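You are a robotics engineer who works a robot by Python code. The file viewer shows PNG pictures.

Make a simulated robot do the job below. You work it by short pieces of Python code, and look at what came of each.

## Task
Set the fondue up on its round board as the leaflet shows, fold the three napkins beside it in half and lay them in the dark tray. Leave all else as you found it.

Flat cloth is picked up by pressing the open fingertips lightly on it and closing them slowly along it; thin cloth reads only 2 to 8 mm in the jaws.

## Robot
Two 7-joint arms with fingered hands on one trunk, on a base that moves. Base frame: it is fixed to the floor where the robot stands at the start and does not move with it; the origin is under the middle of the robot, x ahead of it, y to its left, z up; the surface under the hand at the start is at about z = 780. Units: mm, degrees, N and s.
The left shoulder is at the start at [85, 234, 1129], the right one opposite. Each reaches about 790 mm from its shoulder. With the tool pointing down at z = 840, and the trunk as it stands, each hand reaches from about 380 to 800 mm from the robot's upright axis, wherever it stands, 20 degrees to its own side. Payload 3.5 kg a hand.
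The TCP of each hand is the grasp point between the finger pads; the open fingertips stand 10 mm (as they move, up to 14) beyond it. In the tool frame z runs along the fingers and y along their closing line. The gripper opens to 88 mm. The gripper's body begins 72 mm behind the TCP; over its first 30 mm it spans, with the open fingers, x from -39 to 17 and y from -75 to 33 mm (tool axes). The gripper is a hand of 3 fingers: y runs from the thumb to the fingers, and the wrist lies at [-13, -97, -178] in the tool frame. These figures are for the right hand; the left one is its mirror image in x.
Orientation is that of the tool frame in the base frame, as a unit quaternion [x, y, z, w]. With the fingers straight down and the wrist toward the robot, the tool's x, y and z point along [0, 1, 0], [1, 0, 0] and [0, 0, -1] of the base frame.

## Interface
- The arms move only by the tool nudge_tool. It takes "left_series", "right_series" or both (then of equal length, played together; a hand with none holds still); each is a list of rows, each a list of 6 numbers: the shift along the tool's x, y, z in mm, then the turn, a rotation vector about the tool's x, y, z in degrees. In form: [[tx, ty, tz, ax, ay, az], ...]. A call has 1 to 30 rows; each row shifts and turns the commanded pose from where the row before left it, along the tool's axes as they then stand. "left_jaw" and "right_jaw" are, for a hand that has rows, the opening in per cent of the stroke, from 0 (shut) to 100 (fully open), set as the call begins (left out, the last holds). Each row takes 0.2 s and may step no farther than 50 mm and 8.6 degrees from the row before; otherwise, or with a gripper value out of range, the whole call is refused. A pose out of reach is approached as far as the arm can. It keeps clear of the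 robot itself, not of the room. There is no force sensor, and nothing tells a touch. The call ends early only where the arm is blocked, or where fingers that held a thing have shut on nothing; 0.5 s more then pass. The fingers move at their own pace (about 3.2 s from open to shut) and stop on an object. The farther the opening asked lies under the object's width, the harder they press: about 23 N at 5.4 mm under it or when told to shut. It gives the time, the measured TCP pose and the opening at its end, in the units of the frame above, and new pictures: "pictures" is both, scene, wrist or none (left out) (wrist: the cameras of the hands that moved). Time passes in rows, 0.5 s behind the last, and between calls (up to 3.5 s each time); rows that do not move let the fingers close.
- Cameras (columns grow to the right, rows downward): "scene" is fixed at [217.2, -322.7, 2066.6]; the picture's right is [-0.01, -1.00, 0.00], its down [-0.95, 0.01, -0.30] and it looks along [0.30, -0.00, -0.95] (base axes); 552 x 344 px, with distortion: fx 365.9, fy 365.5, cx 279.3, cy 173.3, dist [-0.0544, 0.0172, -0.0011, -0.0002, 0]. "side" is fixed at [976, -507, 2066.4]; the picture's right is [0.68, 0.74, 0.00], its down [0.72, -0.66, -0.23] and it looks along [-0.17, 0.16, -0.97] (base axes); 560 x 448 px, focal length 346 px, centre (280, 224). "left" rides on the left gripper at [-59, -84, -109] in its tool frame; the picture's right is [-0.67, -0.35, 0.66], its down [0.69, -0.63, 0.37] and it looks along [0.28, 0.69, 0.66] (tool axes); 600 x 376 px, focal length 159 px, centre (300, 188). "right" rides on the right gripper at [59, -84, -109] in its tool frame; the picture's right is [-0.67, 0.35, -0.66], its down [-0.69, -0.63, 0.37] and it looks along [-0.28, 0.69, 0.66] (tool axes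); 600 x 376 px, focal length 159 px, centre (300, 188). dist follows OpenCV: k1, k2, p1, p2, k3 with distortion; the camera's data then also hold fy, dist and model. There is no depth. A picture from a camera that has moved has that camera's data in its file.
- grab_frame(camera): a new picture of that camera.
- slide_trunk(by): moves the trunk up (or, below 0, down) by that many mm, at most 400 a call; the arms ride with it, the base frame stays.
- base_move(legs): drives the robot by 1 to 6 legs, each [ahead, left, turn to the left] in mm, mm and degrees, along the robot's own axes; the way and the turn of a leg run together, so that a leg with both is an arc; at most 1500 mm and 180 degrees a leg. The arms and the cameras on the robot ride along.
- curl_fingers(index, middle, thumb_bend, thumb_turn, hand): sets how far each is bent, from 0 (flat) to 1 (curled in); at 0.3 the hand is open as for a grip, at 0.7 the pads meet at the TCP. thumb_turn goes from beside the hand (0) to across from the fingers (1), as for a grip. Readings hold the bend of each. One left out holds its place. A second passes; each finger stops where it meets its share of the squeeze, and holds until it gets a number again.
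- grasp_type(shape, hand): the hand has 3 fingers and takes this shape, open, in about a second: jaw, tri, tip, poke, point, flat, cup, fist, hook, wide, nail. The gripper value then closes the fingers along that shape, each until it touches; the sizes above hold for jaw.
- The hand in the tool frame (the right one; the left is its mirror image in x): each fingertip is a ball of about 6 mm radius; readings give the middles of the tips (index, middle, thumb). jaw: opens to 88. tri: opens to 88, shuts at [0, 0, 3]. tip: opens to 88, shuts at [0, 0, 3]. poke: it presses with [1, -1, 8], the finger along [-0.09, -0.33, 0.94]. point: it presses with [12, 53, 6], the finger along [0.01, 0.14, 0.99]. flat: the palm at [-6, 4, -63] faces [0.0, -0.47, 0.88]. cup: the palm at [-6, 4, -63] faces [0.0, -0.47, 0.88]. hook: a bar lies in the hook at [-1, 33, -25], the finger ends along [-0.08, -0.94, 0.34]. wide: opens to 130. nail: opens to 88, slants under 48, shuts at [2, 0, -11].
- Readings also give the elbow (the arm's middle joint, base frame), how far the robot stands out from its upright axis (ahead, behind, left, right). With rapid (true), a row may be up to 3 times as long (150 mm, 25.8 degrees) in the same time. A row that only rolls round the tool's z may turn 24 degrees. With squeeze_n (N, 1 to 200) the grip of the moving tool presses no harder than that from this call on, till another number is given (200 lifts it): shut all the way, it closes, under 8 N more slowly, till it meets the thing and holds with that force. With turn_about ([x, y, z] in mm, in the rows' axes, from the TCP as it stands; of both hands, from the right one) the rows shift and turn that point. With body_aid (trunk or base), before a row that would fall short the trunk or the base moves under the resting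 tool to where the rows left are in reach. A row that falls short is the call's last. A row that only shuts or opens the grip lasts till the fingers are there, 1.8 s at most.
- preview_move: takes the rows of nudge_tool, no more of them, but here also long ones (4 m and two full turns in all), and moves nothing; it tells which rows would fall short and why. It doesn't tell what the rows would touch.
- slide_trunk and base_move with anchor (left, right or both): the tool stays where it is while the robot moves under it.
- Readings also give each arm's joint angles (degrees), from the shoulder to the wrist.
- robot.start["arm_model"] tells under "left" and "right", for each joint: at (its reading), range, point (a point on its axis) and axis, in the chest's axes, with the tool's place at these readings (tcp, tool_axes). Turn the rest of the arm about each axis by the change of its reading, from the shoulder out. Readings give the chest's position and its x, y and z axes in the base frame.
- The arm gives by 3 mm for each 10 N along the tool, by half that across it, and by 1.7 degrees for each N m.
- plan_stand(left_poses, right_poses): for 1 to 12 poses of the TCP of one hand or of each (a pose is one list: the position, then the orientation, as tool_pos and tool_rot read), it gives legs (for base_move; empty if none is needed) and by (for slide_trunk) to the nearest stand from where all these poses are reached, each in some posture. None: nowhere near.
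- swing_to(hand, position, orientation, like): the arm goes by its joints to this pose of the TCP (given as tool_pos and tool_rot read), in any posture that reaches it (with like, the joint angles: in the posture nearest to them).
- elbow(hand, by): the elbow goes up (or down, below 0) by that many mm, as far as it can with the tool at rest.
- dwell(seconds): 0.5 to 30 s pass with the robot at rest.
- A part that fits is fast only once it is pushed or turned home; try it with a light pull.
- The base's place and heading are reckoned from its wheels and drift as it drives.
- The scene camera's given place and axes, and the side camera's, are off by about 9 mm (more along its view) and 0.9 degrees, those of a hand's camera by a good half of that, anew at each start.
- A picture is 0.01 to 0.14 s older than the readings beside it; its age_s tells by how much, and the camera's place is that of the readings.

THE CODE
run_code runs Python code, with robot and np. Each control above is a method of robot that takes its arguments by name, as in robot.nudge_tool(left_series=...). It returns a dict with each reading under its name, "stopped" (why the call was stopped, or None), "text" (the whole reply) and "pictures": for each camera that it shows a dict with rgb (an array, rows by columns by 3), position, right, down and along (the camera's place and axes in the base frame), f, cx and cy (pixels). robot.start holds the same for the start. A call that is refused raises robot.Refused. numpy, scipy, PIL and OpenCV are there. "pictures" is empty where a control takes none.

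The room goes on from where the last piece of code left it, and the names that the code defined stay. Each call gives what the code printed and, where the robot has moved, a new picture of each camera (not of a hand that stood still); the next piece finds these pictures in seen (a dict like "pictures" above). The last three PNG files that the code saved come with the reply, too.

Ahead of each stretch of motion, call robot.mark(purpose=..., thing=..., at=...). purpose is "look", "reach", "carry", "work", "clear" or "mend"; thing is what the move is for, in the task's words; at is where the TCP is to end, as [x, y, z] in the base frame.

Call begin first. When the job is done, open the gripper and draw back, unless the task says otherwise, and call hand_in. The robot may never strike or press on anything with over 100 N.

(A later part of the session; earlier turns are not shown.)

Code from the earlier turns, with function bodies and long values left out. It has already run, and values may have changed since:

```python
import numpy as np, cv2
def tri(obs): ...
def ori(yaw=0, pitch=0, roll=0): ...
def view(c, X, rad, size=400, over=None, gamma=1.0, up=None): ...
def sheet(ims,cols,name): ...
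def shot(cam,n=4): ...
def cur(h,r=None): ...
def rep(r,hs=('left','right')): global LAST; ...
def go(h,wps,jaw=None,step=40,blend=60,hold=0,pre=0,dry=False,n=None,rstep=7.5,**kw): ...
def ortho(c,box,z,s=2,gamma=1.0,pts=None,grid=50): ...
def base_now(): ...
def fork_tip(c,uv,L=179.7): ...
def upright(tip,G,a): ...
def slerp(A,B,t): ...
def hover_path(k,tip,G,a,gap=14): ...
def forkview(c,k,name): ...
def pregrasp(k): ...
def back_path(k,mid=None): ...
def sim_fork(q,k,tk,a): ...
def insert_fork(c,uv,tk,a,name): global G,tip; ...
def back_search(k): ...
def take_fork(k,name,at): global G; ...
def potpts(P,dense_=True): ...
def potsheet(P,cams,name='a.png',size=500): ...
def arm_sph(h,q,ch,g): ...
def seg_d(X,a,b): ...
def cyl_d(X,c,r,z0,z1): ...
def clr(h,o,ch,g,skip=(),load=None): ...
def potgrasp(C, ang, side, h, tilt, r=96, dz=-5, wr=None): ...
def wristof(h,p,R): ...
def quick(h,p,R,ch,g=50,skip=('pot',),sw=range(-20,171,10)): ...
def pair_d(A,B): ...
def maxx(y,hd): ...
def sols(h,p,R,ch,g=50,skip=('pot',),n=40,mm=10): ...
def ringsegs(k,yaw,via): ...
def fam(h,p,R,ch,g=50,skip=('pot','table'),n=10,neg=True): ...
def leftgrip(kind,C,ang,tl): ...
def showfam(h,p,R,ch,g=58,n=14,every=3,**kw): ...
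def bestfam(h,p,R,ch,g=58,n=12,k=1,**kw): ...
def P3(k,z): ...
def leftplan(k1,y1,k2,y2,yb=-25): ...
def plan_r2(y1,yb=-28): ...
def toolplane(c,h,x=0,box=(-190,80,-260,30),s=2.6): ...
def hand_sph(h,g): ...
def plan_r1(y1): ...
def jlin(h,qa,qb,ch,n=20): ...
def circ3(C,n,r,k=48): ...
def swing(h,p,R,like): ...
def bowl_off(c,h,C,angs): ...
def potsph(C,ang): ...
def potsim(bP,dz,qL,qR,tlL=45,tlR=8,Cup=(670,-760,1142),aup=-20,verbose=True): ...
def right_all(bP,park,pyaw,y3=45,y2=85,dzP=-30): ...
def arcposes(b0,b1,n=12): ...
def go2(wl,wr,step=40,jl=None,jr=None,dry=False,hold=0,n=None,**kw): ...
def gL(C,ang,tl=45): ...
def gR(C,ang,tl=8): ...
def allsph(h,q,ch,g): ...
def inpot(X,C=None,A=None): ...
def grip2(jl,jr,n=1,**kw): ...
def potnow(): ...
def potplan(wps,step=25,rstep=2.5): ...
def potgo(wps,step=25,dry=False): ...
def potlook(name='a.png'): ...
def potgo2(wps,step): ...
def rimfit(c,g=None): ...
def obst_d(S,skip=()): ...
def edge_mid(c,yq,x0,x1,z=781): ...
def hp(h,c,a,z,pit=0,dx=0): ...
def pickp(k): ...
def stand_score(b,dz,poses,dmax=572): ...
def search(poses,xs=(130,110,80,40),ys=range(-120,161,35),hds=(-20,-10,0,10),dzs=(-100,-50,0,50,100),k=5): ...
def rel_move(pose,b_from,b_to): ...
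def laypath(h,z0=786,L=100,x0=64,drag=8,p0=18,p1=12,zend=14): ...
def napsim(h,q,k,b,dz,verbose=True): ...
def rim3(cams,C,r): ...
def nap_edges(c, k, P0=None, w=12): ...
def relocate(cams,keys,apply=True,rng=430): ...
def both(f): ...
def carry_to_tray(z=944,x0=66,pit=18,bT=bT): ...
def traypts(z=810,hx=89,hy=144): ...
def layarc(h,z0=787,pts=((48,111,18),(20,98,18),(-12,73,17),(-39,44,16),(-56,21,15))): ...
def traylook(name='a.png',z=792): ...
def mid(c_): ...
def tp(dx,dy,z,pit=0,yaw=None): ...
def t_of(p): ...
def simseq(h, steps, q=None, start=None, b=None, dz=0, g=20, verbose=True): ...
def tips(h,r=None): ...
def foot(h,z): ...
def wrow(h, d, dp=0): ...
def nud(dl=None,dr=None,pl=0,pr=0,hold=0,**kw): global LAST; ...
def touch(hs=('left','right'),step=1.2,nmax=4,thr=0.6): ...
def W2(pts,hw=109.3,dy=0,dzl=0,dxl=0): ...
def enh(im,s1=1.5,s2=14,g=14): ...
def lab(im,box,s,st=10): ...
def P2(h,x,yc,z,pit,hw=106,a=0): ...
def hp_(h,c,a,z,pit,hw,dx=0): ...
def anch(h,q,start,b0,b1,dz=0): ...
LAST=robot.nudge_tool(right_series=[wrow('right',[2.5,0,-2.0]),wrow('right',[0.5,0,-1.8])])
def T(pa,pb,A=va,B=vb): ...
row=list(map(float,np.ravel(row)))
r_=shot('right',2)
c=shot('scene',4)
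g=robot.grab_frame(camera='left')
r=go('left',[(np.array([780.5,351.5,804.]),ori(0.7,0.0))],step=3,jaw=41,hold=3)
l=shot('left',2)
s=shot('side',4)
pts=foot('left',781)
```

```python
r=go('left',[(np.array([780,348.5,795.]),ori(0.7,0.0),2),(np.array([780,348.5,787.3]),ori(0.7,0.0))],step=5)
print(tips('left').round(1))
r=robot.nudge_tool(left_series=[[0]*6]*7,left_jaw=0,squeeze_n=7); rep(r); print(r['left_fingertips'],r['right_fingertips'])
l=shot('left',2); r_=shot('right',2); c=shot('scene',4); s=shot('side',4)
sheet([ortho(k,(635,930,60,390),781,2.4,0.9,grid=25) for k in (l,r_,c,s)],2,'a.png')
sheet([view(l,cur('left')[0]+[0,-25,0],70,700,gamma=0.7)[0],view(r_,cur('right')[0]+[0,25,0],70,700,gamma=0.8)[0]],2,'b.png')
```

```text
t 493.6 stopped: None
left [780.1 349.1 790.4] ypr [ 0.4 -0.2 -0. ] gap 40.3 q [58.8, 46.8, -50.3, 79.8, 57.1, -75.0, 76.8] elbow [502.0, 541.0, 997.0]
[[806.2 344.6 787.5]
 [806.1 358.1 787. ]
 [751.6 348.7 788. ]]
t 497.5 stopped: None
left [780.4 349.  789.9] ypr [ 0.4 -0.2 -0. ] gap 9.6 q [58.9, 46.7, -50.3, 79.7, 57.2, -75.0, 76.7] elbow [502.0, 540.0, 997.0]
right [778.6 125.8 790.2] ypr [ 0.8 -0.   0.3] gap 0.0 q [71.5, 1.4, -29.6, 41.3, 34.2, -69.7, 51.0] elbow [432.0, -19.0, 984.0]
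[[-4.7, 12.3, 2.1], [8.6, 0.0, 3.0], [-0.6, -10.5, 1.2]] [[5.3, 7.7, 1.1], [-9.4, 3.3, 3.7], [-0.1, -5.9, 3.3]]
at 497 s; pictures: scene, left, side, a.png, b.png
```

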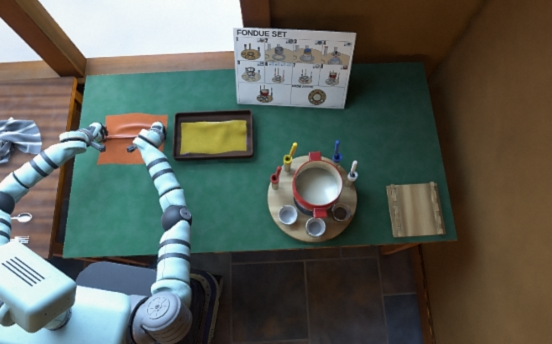

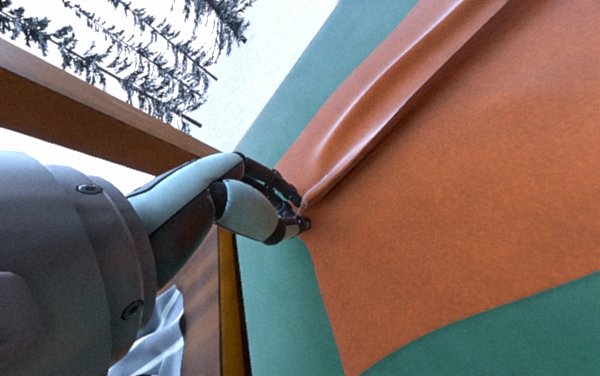

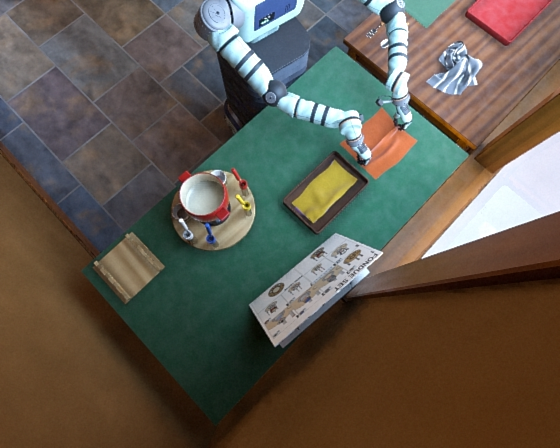

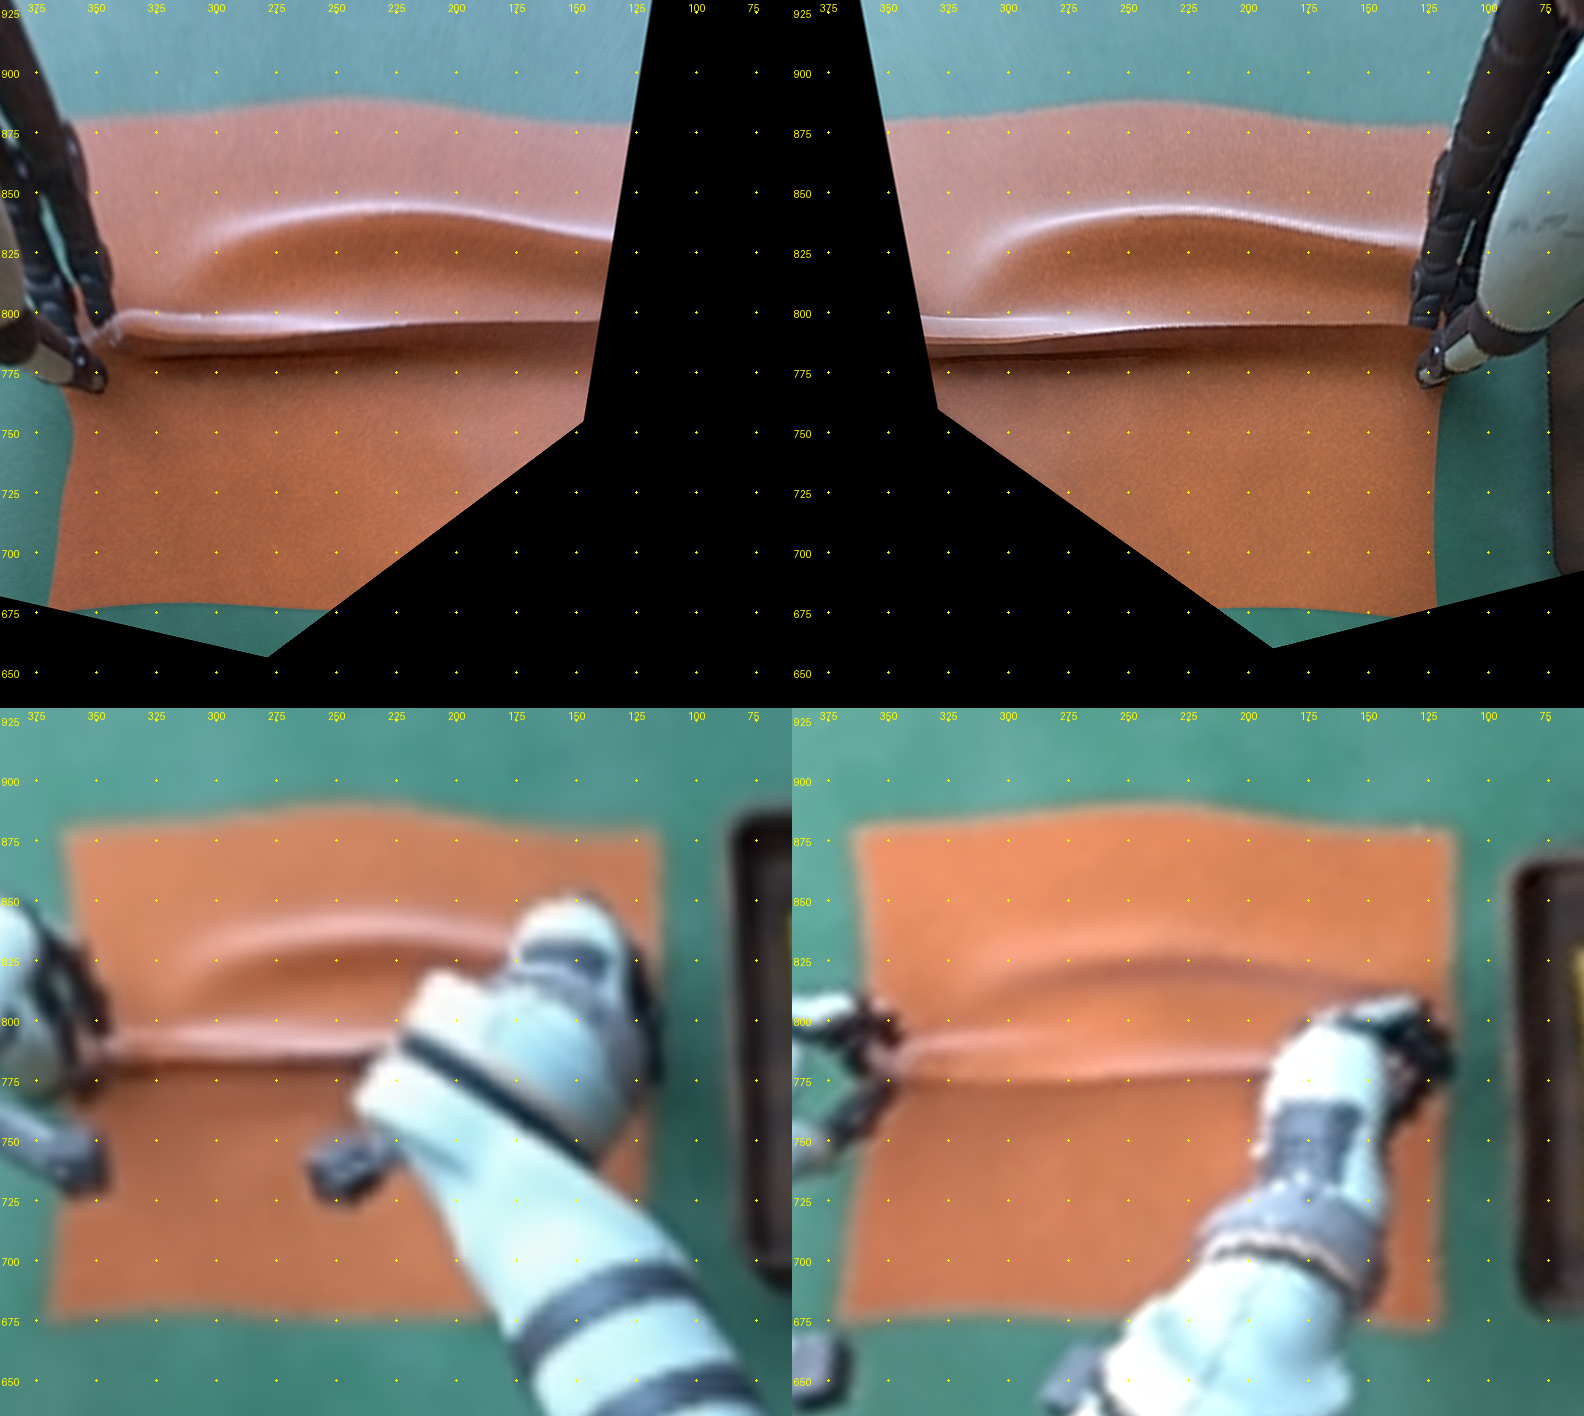

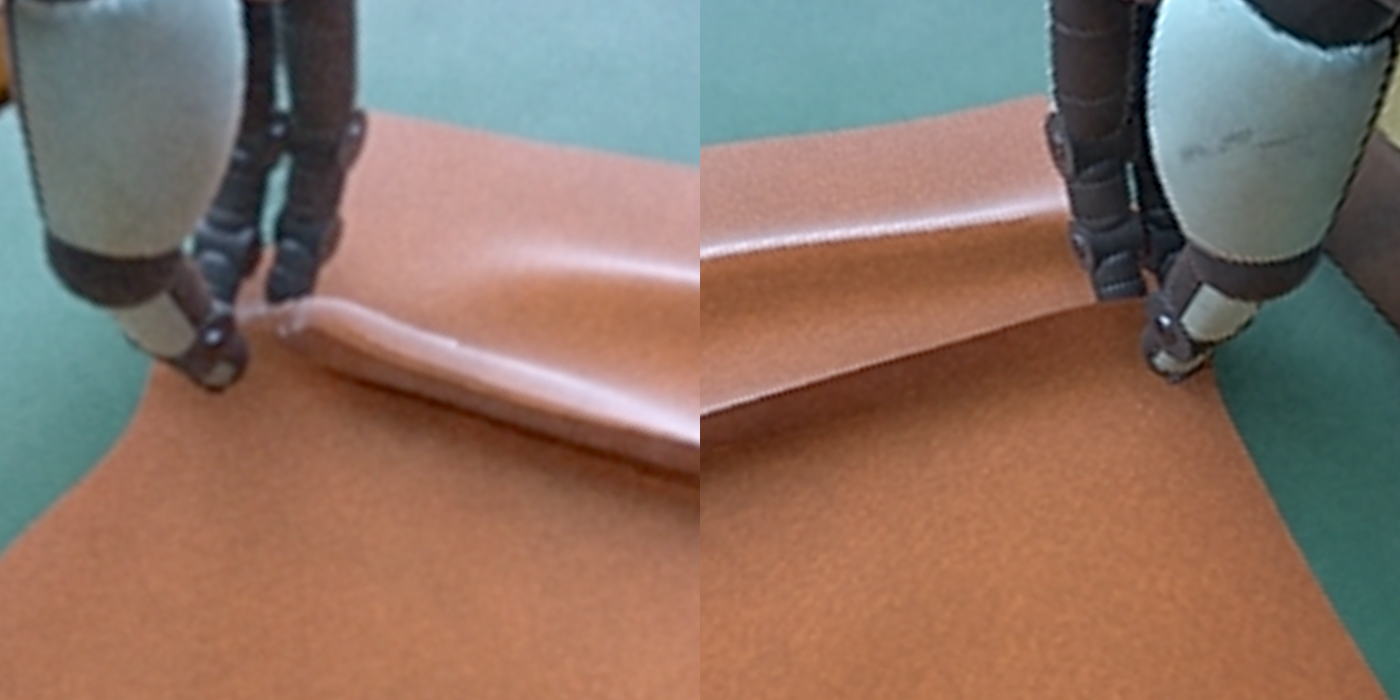

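```python
robot.mark(purpose='work',thing='orange napkin (fold in half)',at=[635,53,928])
HW=112.0
b0=base_now(); bT=np.array([110,90,-10.])
W={}
for h,sg in (('left',1),('right',-1)):
    p,R=cur(h); fin=rel_move(tp(-150,sg*HW,928,12),bT,b0)
    W[h]=[(p+[0,0,22],ori(0.6,1.0),10),hp_(h,(778,237.4),0.3,868,6,HW)+(25,),hp_(h,(755,235),0.8,914,11,HW)+(25,),hp_(h,(665,190),1.8,928,12,HW)+(50,),fin]
    print(fin[0].round()); simseq(h,[('lift',W[h]),('drive','base',bT)])
r=go2(W['left'],W['right'],step=19)
print(r['left_fingertips'],r['right_fingertips'])
l=shot('left',2); r_=shot('right',2); c=shot('scene',4); s=shot('side',4)
m=(cur('left')[0]+cur('right')[0])/2
sheet([view(l,m+[0,0,-60],170,700,gamma=0.7)[0],view(r_,m+[0,0,-60],170,700,gamma=0.8)[0],view(s,m+[0,0,-60],200,700)[0],view(c,m+[0,0,-60],200,700)[0]],2,'a.png')
```

```text
[632. 163. 928.]
   lift q [72, 29, -56, 111, 73, -139, 137] elb [510, 446, 1012] | elb min z 999 y 446..595 | marg [98, 52, 91, 22, 91, 25, 35] | min|j6| 76 d 354..500 {'fred': 367, 'board': 405, 'fyel': 423, 'pot': 445}
   drive tcp [630.  35. 928.] {'fred': 236, 'board': 291, 'fyel': 297, 'pot': 312}
[643. -61. 928.]
   lift q [41, 24, -6, 114, 57, -109, 52] elb [315, -162, 894] | elb min z 893 y -161..-10 | marg [99, 25, 118, 30, 107, 52, 109] | min|j6| 71 d 382..584 {'board': 151, 'fred': 161, 'pot': 214, 'fyel': 220}
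   drive tcp [ 636. -189.  928.] {'board': 80, 'fred': 41, 'pot': 107, 'fyel': 103}
t 499.1 stopped: stopped in row 6 (left hand): the held thing left the tool; the commanded pose is now the measured one
left [769.1 348.1 880.2] ypr [0.4 7.5 0.2] gap 0.0 q [60.8, 54.6, -47.3, 96.2, 58.6, -85.3, 86.6] elbow [500.0, 571.0, 1030.0]
right [770.8 124.2 878.3] ypr [ 0.4  7.8 -0.5] gap 0.0 q [68.2, 6.9, -29.9, 65.8, 35.6, -85.8, 61.2] elbow [426.0, -51.0, 974.0]
[[-4.7, 5.5, 4.0], [8.6, 2.9, 3.9], [-0.3, -5.4, 3.3]] [[5.3, 7.7, 1.1], [-9.4, 3.3, 3.7], [-0.1, -5.9, 3.3]]
at 499 s; pictures: scene, right, left, side, a.png
```

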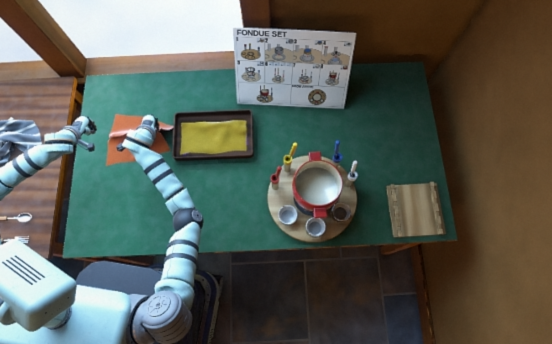

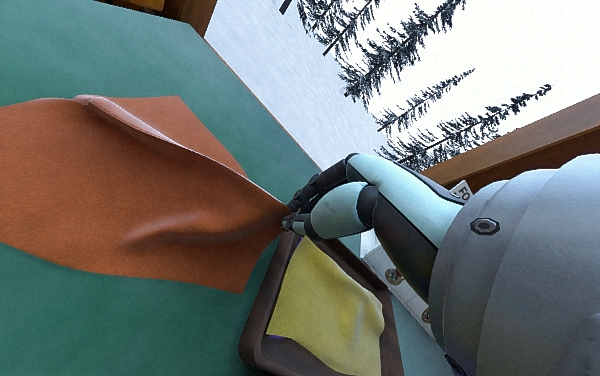

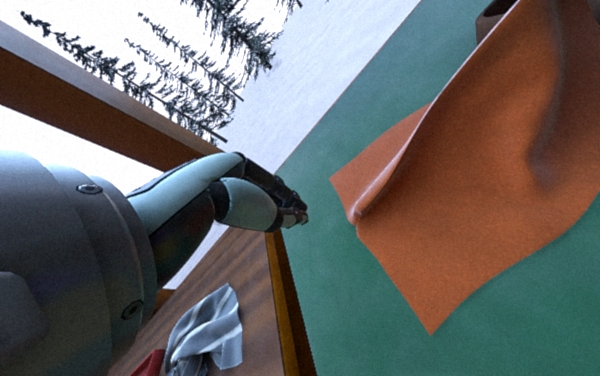

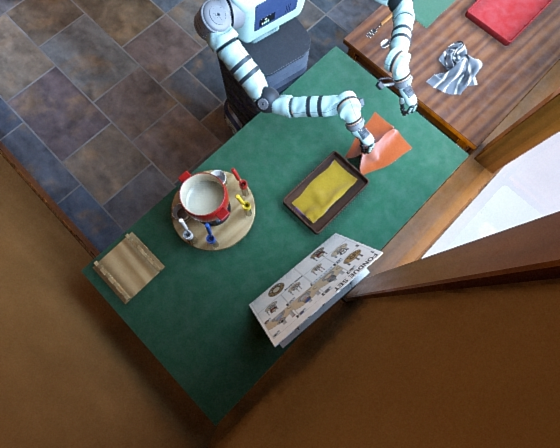

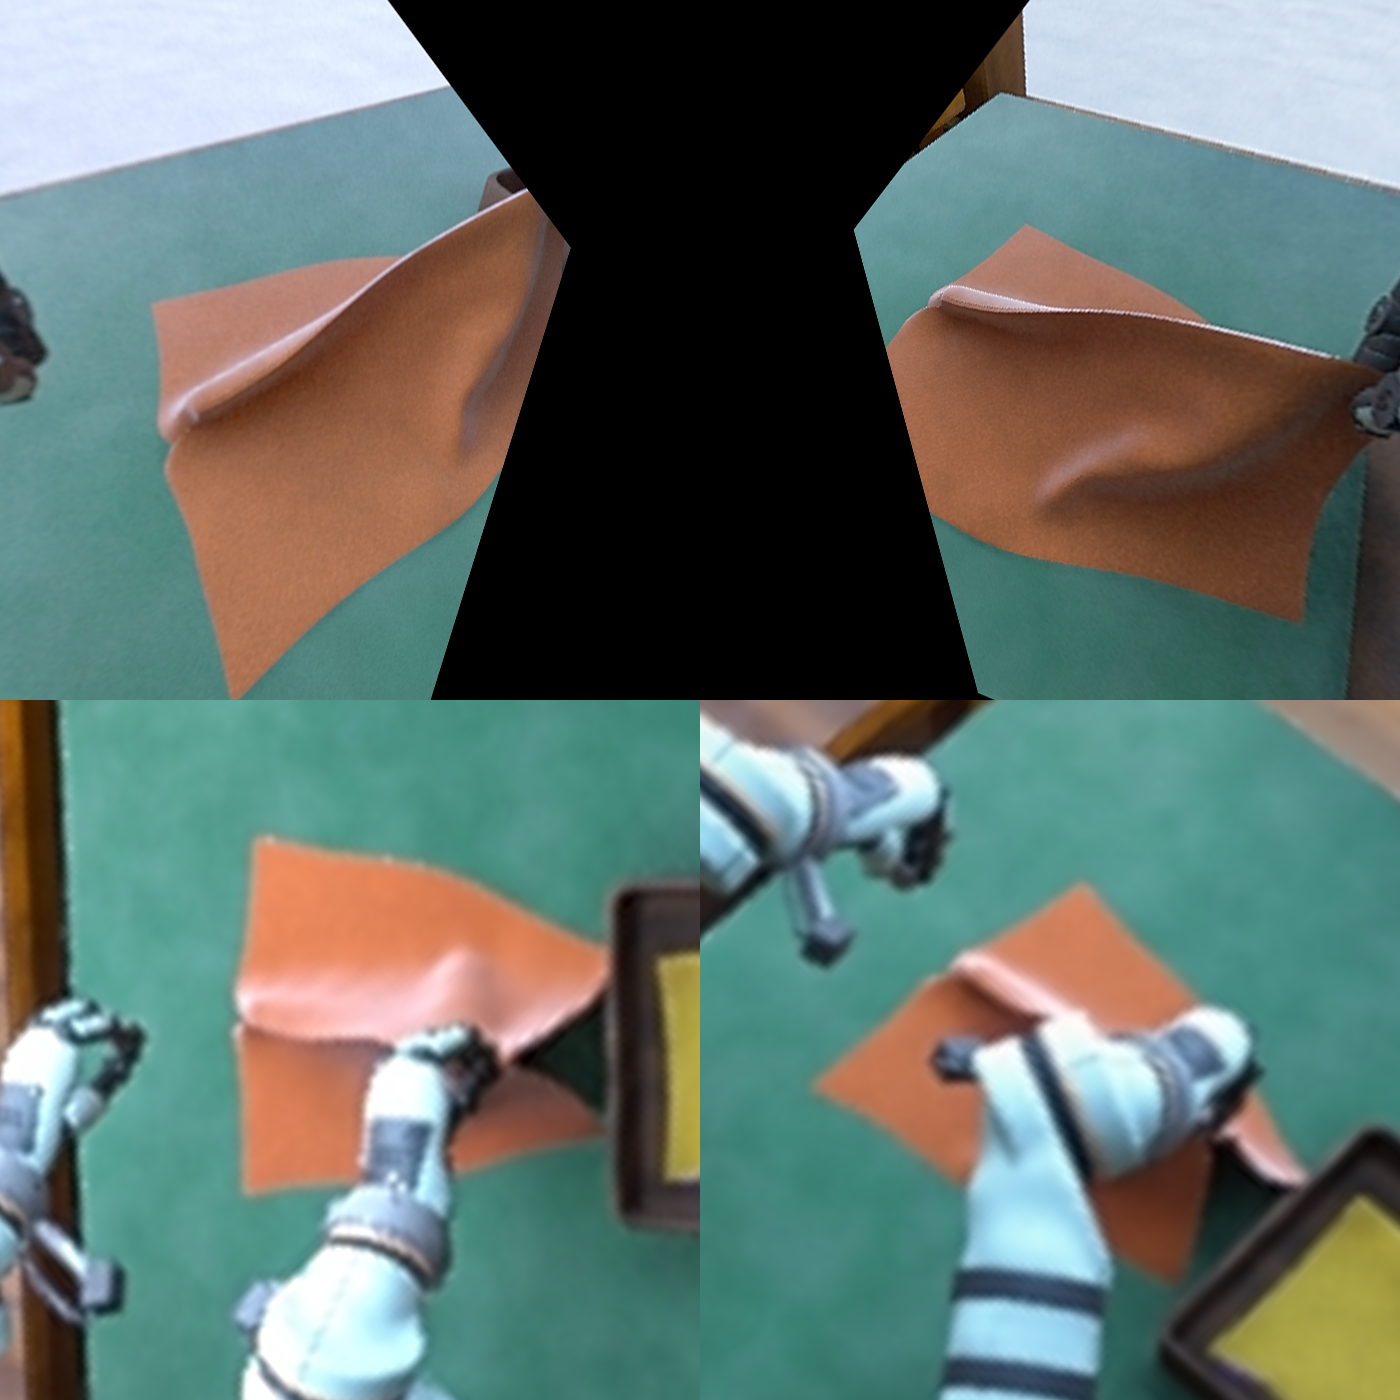

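```python
l=shot('left',3); r_=shot('right',3); c=shot('scene',4); s=shot('side',6)
sheet([ortho(k,(650,915,60,390),781,2.5,0.9,grid=25) for k in (l,r_,c,s)],2,'a.png')
va=view(l,[780,315,790],55,800,gamma=0.7); vb=view(r_,[780,315,790],55,800,gamma=0.8)
sheet([va[0],vb[0]],2,'b.png')
```

```text
at 499 s; pictures: a.png, b.png
```

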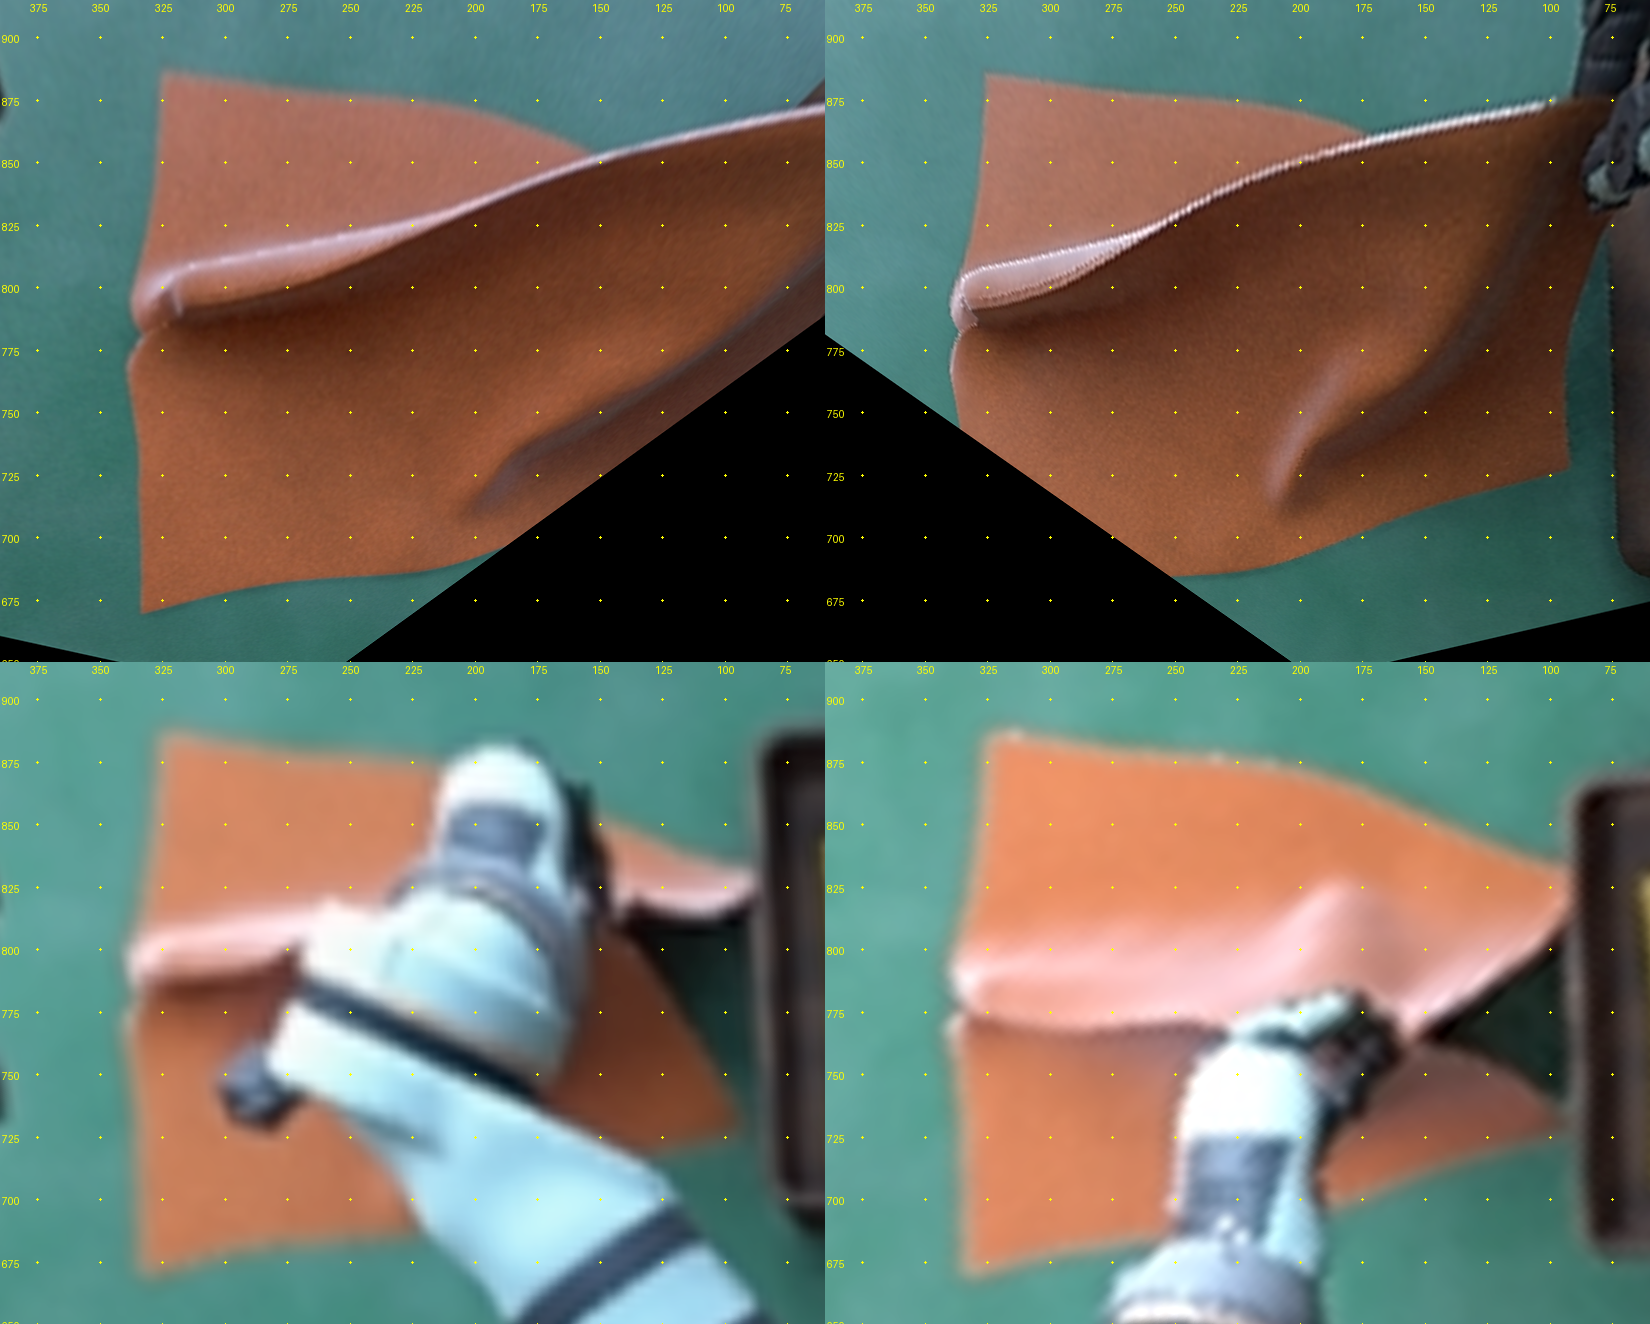

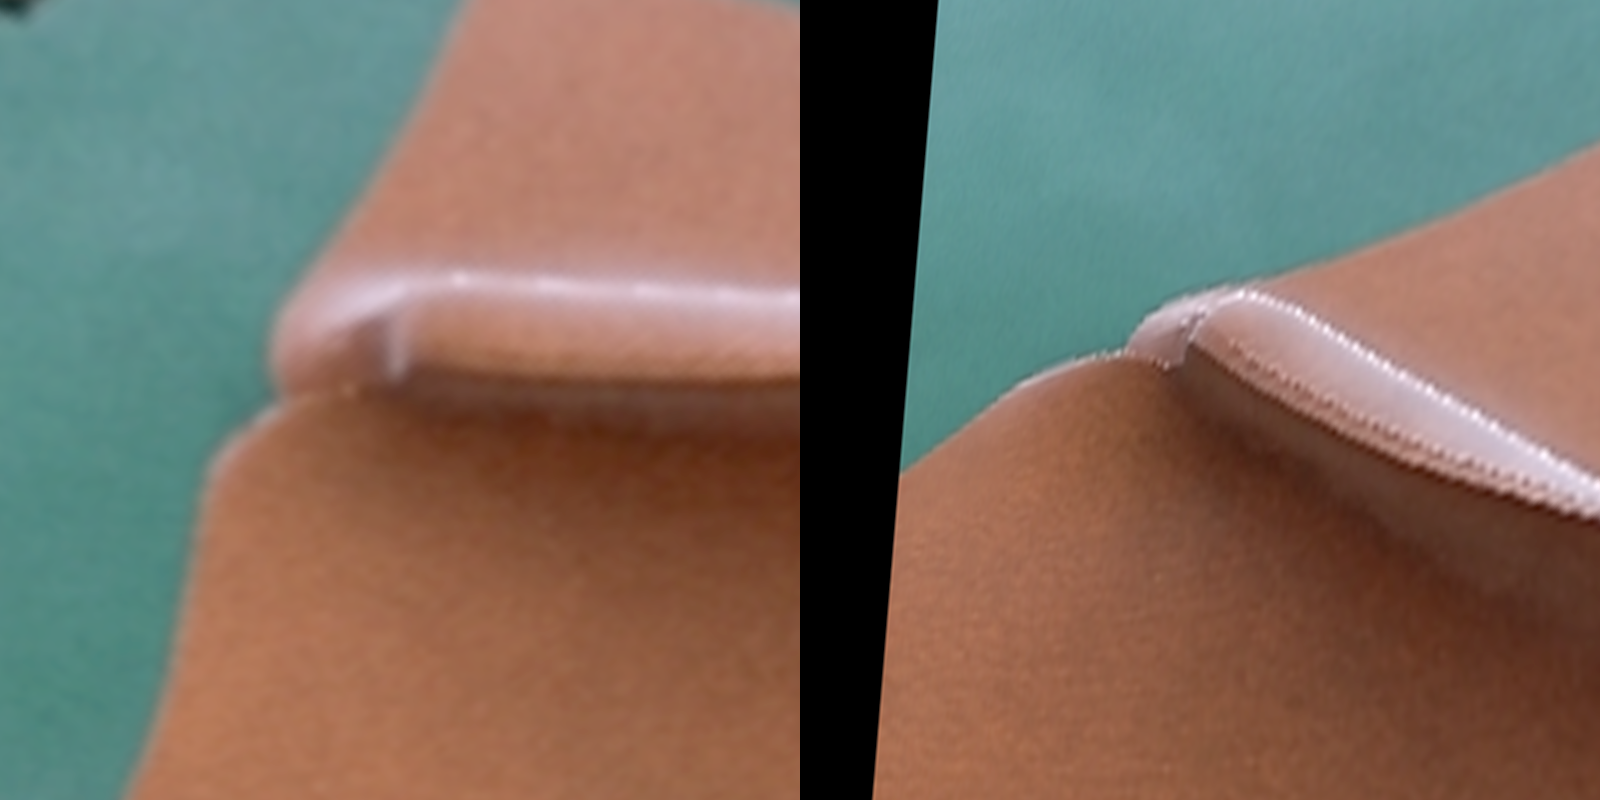

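```python
def T2(pa,pb):
    X,e=tri([(va[1],np.array(pa,float)),(vb[1],np.array(pb,float)-[800,0])]); return X.round(1),e
print('notch low',T2((398,380),(1188,345)))
print('notch up',T2((398,320),(1192,320)))
print('top',T2((440,282),(1245,292)))
print('valley',T2((345,392),(1160,358)))
print('far hump edge',T2((274,350),(1133,340)))
print('near hump edge',T2((215,470),(1020,388)))
sheet([ortho(k,(745,830,250,350),793,7,0.8,grid=10) for k in (l,r_)],2,'a.png')
```

```text
notch low (array([776.5, 314.2, 802.7]), [[1.4, -8.0], [-5.1, 6.1]])
notch up (array([780. , 315.4, 806.8]), [[-1.2, 10.3], [6.0, -8.2]])
top (array([784.7, 311.1, 811.7]), [[-0.6, 4.5], [2.6, -3.6]])
valley (array([778.1, 322.1, 793. ]), [[0.6, -3.9], [-2.5, 3.0]])
far hump edge (array([784.6, 335.1, 784.6]), [[-1.4, 12.9], [7.6, -10.3]])
near hump edge (array([765.6, 337.8, 783.3]), [[-0.8, 5.4], [3.4, -4.0]])
at 499 s; pictures: a.png
```

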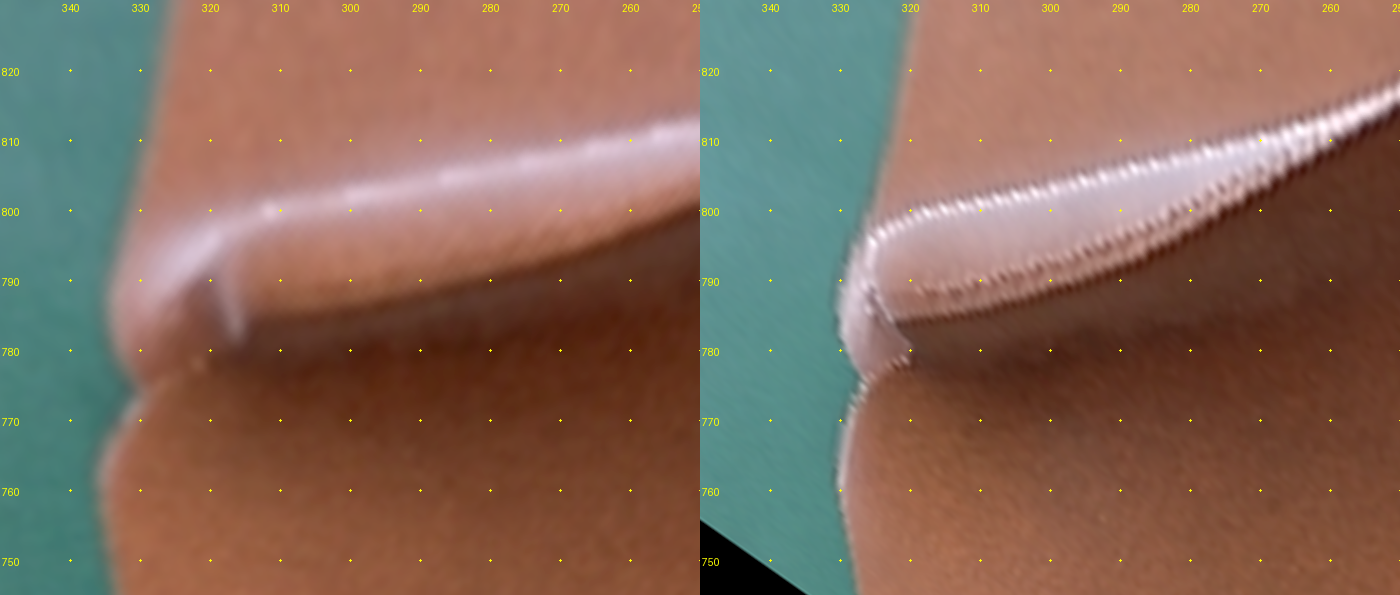

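```python
robot.mark(purpose='mend',thing='orange napkin',at=[783,308,793])
r=go('left',[(np.array([782,312,835.]),ori(1,1.5),20),(np.array([783,308,792.5]),ori(1,0.3))],step=13,jaw=27)
print(tips('left').round(1))
l=shot('left',3); r_=shot('right',3)
va=view(l,[780,305,795],60,800,gamma=0.7); vb=view(r_,[780,305,795],60,800,gamma=0.8)
sheet([va[0],vb[0]],2,'b.png')
```

```text
t 502.3 stopped: None
left [782.8 308.3 792.8] ypr [1.  0.2 0.1] gap 26.4 q [61.7, 41.5, -51.6, 77.6, 55.4, -78.7, 81.2] elbow [512.0, 511.0, 995.0]
[[802.  303.  789.5]
 [801.1 318.1 789.6]
 [762.7 307.7 789.6]]
at 502 s; pictures: scene, left, side, b.png
```

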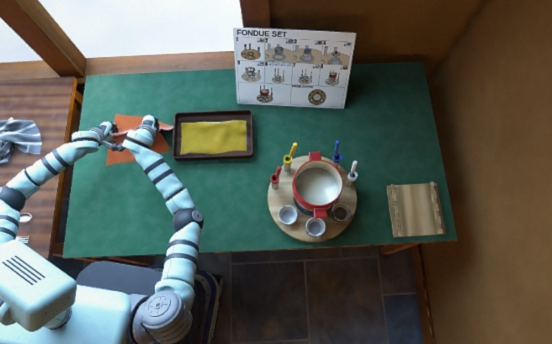

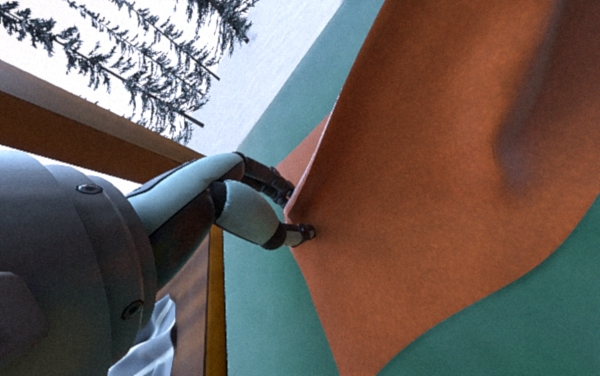

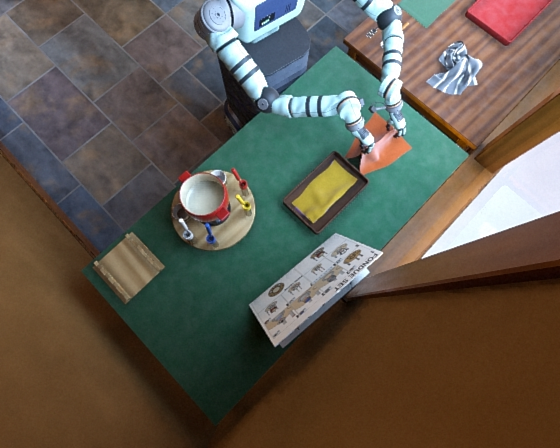

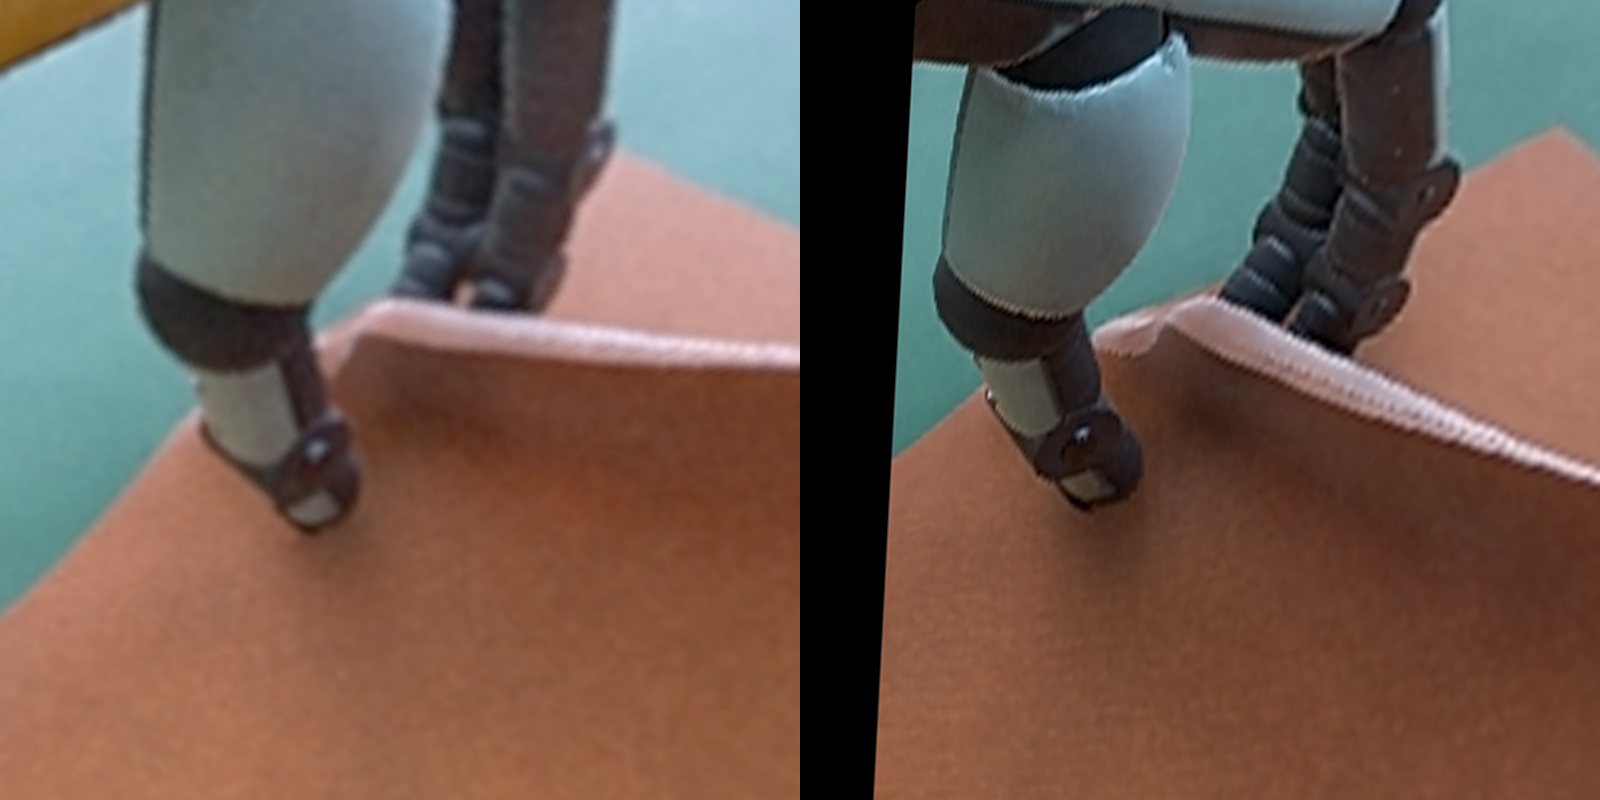

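```python
r=robot.nudge_tool(left_series=[[0]*6]*6,left_jaw=0,squeeze_n=9); rep(r); print(r['left_fingertips'],r['right_fingertips'])
l=shot('left',3); r_=shot('right',3)
va=view(l,[780,305,795],60,800,gamma=0.7); vb=view(r_,[780,305,795],60,800,gamma=0.8)
sheet([va[0],vb[0]],2,'b.png')
s=shot('side',4); sheet([ortho(k,(650,915,60,390),781,2.5,0.9,grid=25) for k in (r_,s)],2,'a.png')
```

```text
t 505.2 stopped: None
left [782.7 308.3 793.6] ypr [1.  0.1 0.1] gap 0.0 q [61.8, 41.5, -51.5, 77.6, 55.6, -78.8, 81.1] elbow [513.0, 511.0, 995.0]
right [770.6 124.4 878.1] ypr [ 0.4  7.8 -0.5] gap 0.0 q [68.2, 6.9, -29.9, 65.8, 35.6, -85.9, 61.1] elbow [426.0, -51.0, 974.0]
[[-5.6, 3.3, 4.4], [9.6, 1.9, 4.0], [-1.5, -7.7, 4.2]] [[5.3, 7.7, 1.1], [-9.4, 3.3, 3.7], [-0.1, -5.9, 3.3]]
at 505 s; pictures: scene, left, side, b.png, a.png
```

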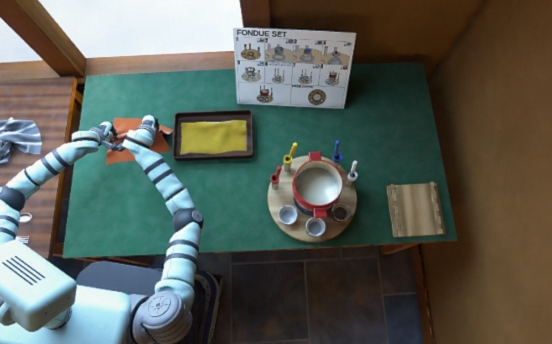

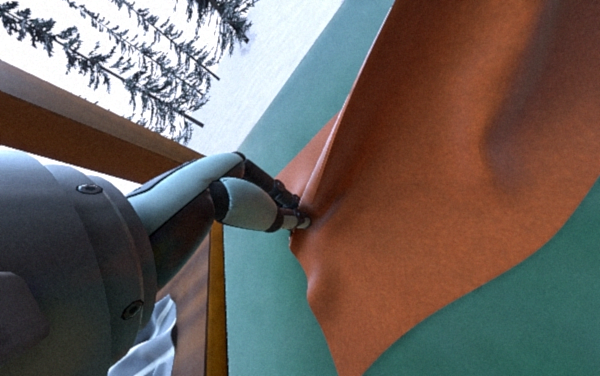

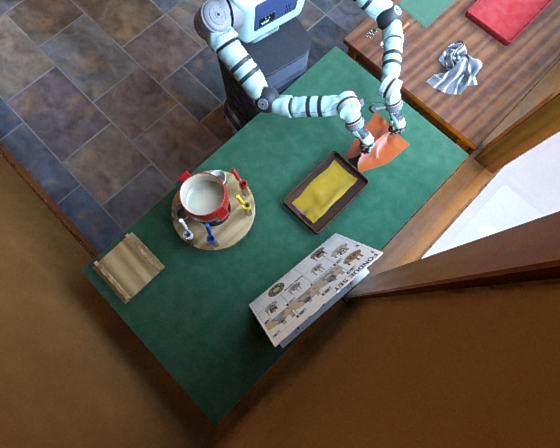

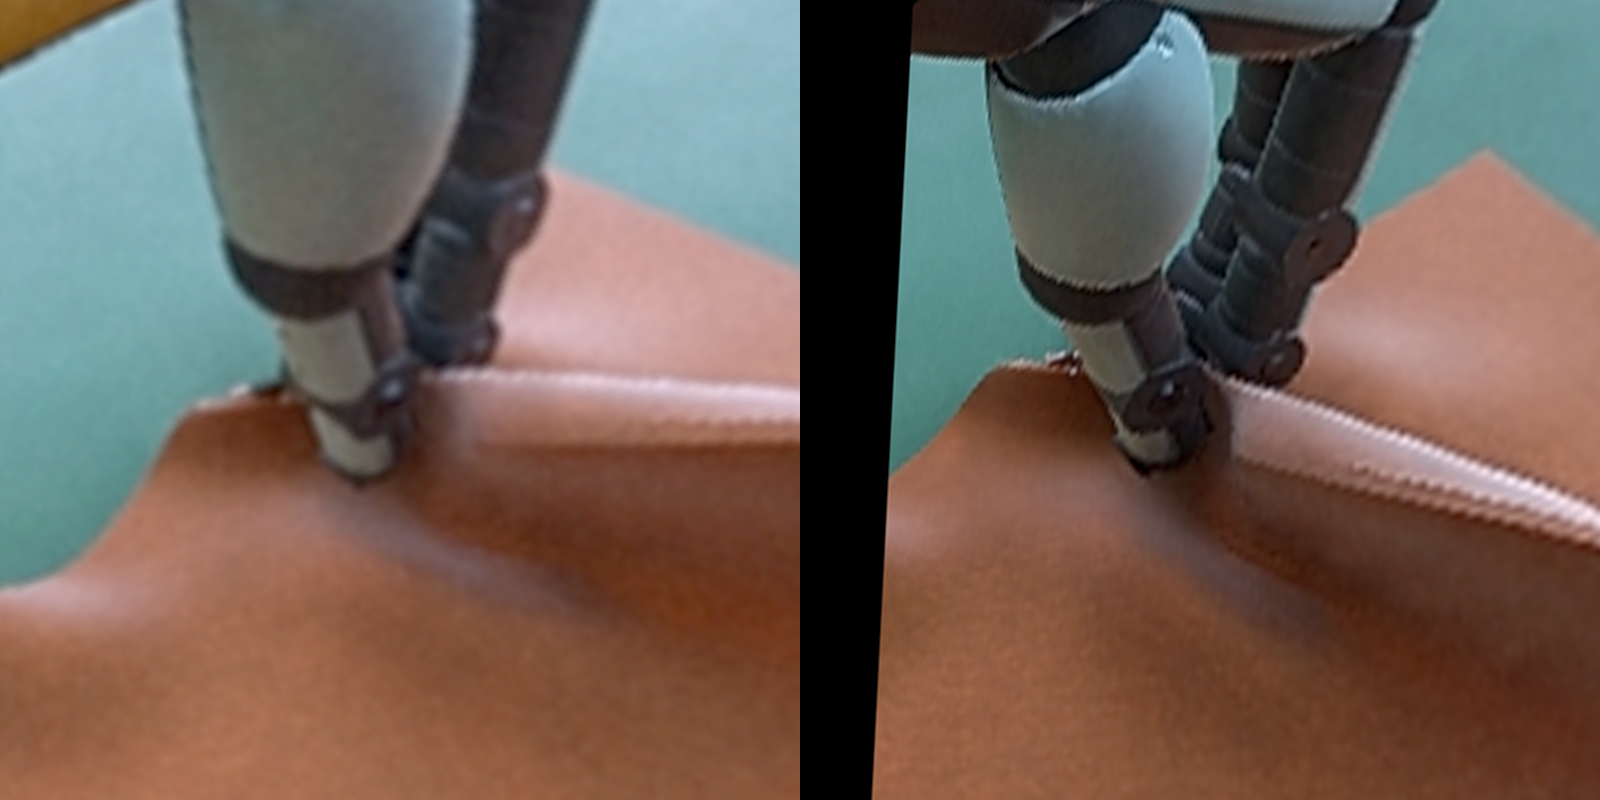

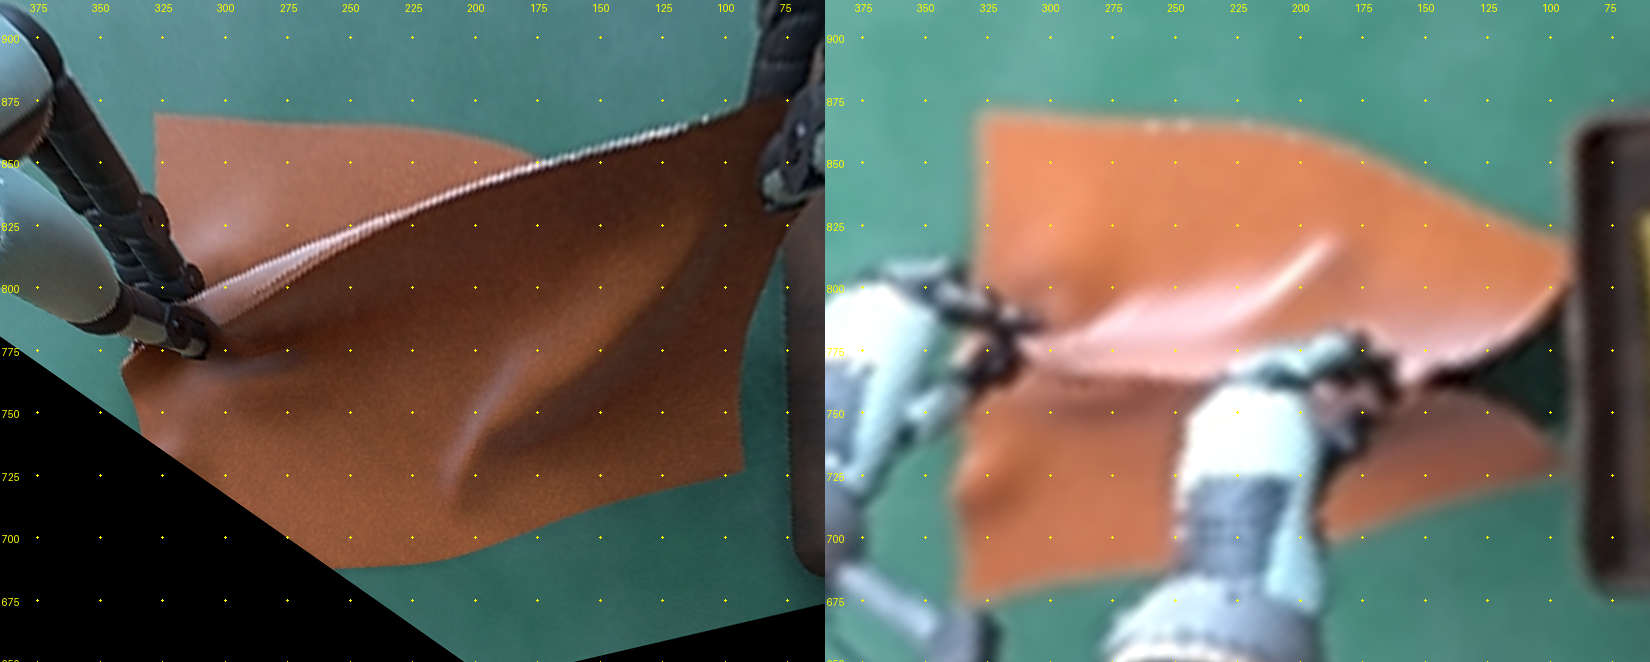

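```python
r=go('left',[(np.array([780,320,825.]),ori(1,3),15),(np.array([775,326,855.]),ori(0.8,6),15),(np.array([771,327.5,878.]),ori(0.5,7.8))],step=10)
print(r['left_fingertips'],r['right_fingertips'])
l=shot('left',2); r_=shot('right',2); c=shot('scene',4); s=shot('side',4)
m=(cur('left')[0]+cur('right')[0])/2
sheet([view(l,m+[0,30,-45],150,800,gamma=0.7)[0],view(r_,m+[0,0,-45],150,800,gamma=0.8)[0],view(s,m+[0,0,-45],170,800)[0],view(c,m+[0,0,-45],170,800)[0]],2,'a.png')
```

```text
t 507.9 stopped: None
left [770.5 327.5 877.7] ypr [0.3 8.  0. ] gap 0.0 q [61.8, 51.5, -47.8, 95.1, 57.0, -86.7, 88.1] elbow [506.0, 556.0, 1024.0]
[[-5.6, 3.3, 4.4], [10.2, 0.4, 5.2], [-1.5, -7.7, 4.2]] [[5.3, 7.7, 1.1], [-9.4, 3.3, 3.7], [0.2, -5.5, 2.7]]
at 508 s; pictures: scene, left, side, a.png
```

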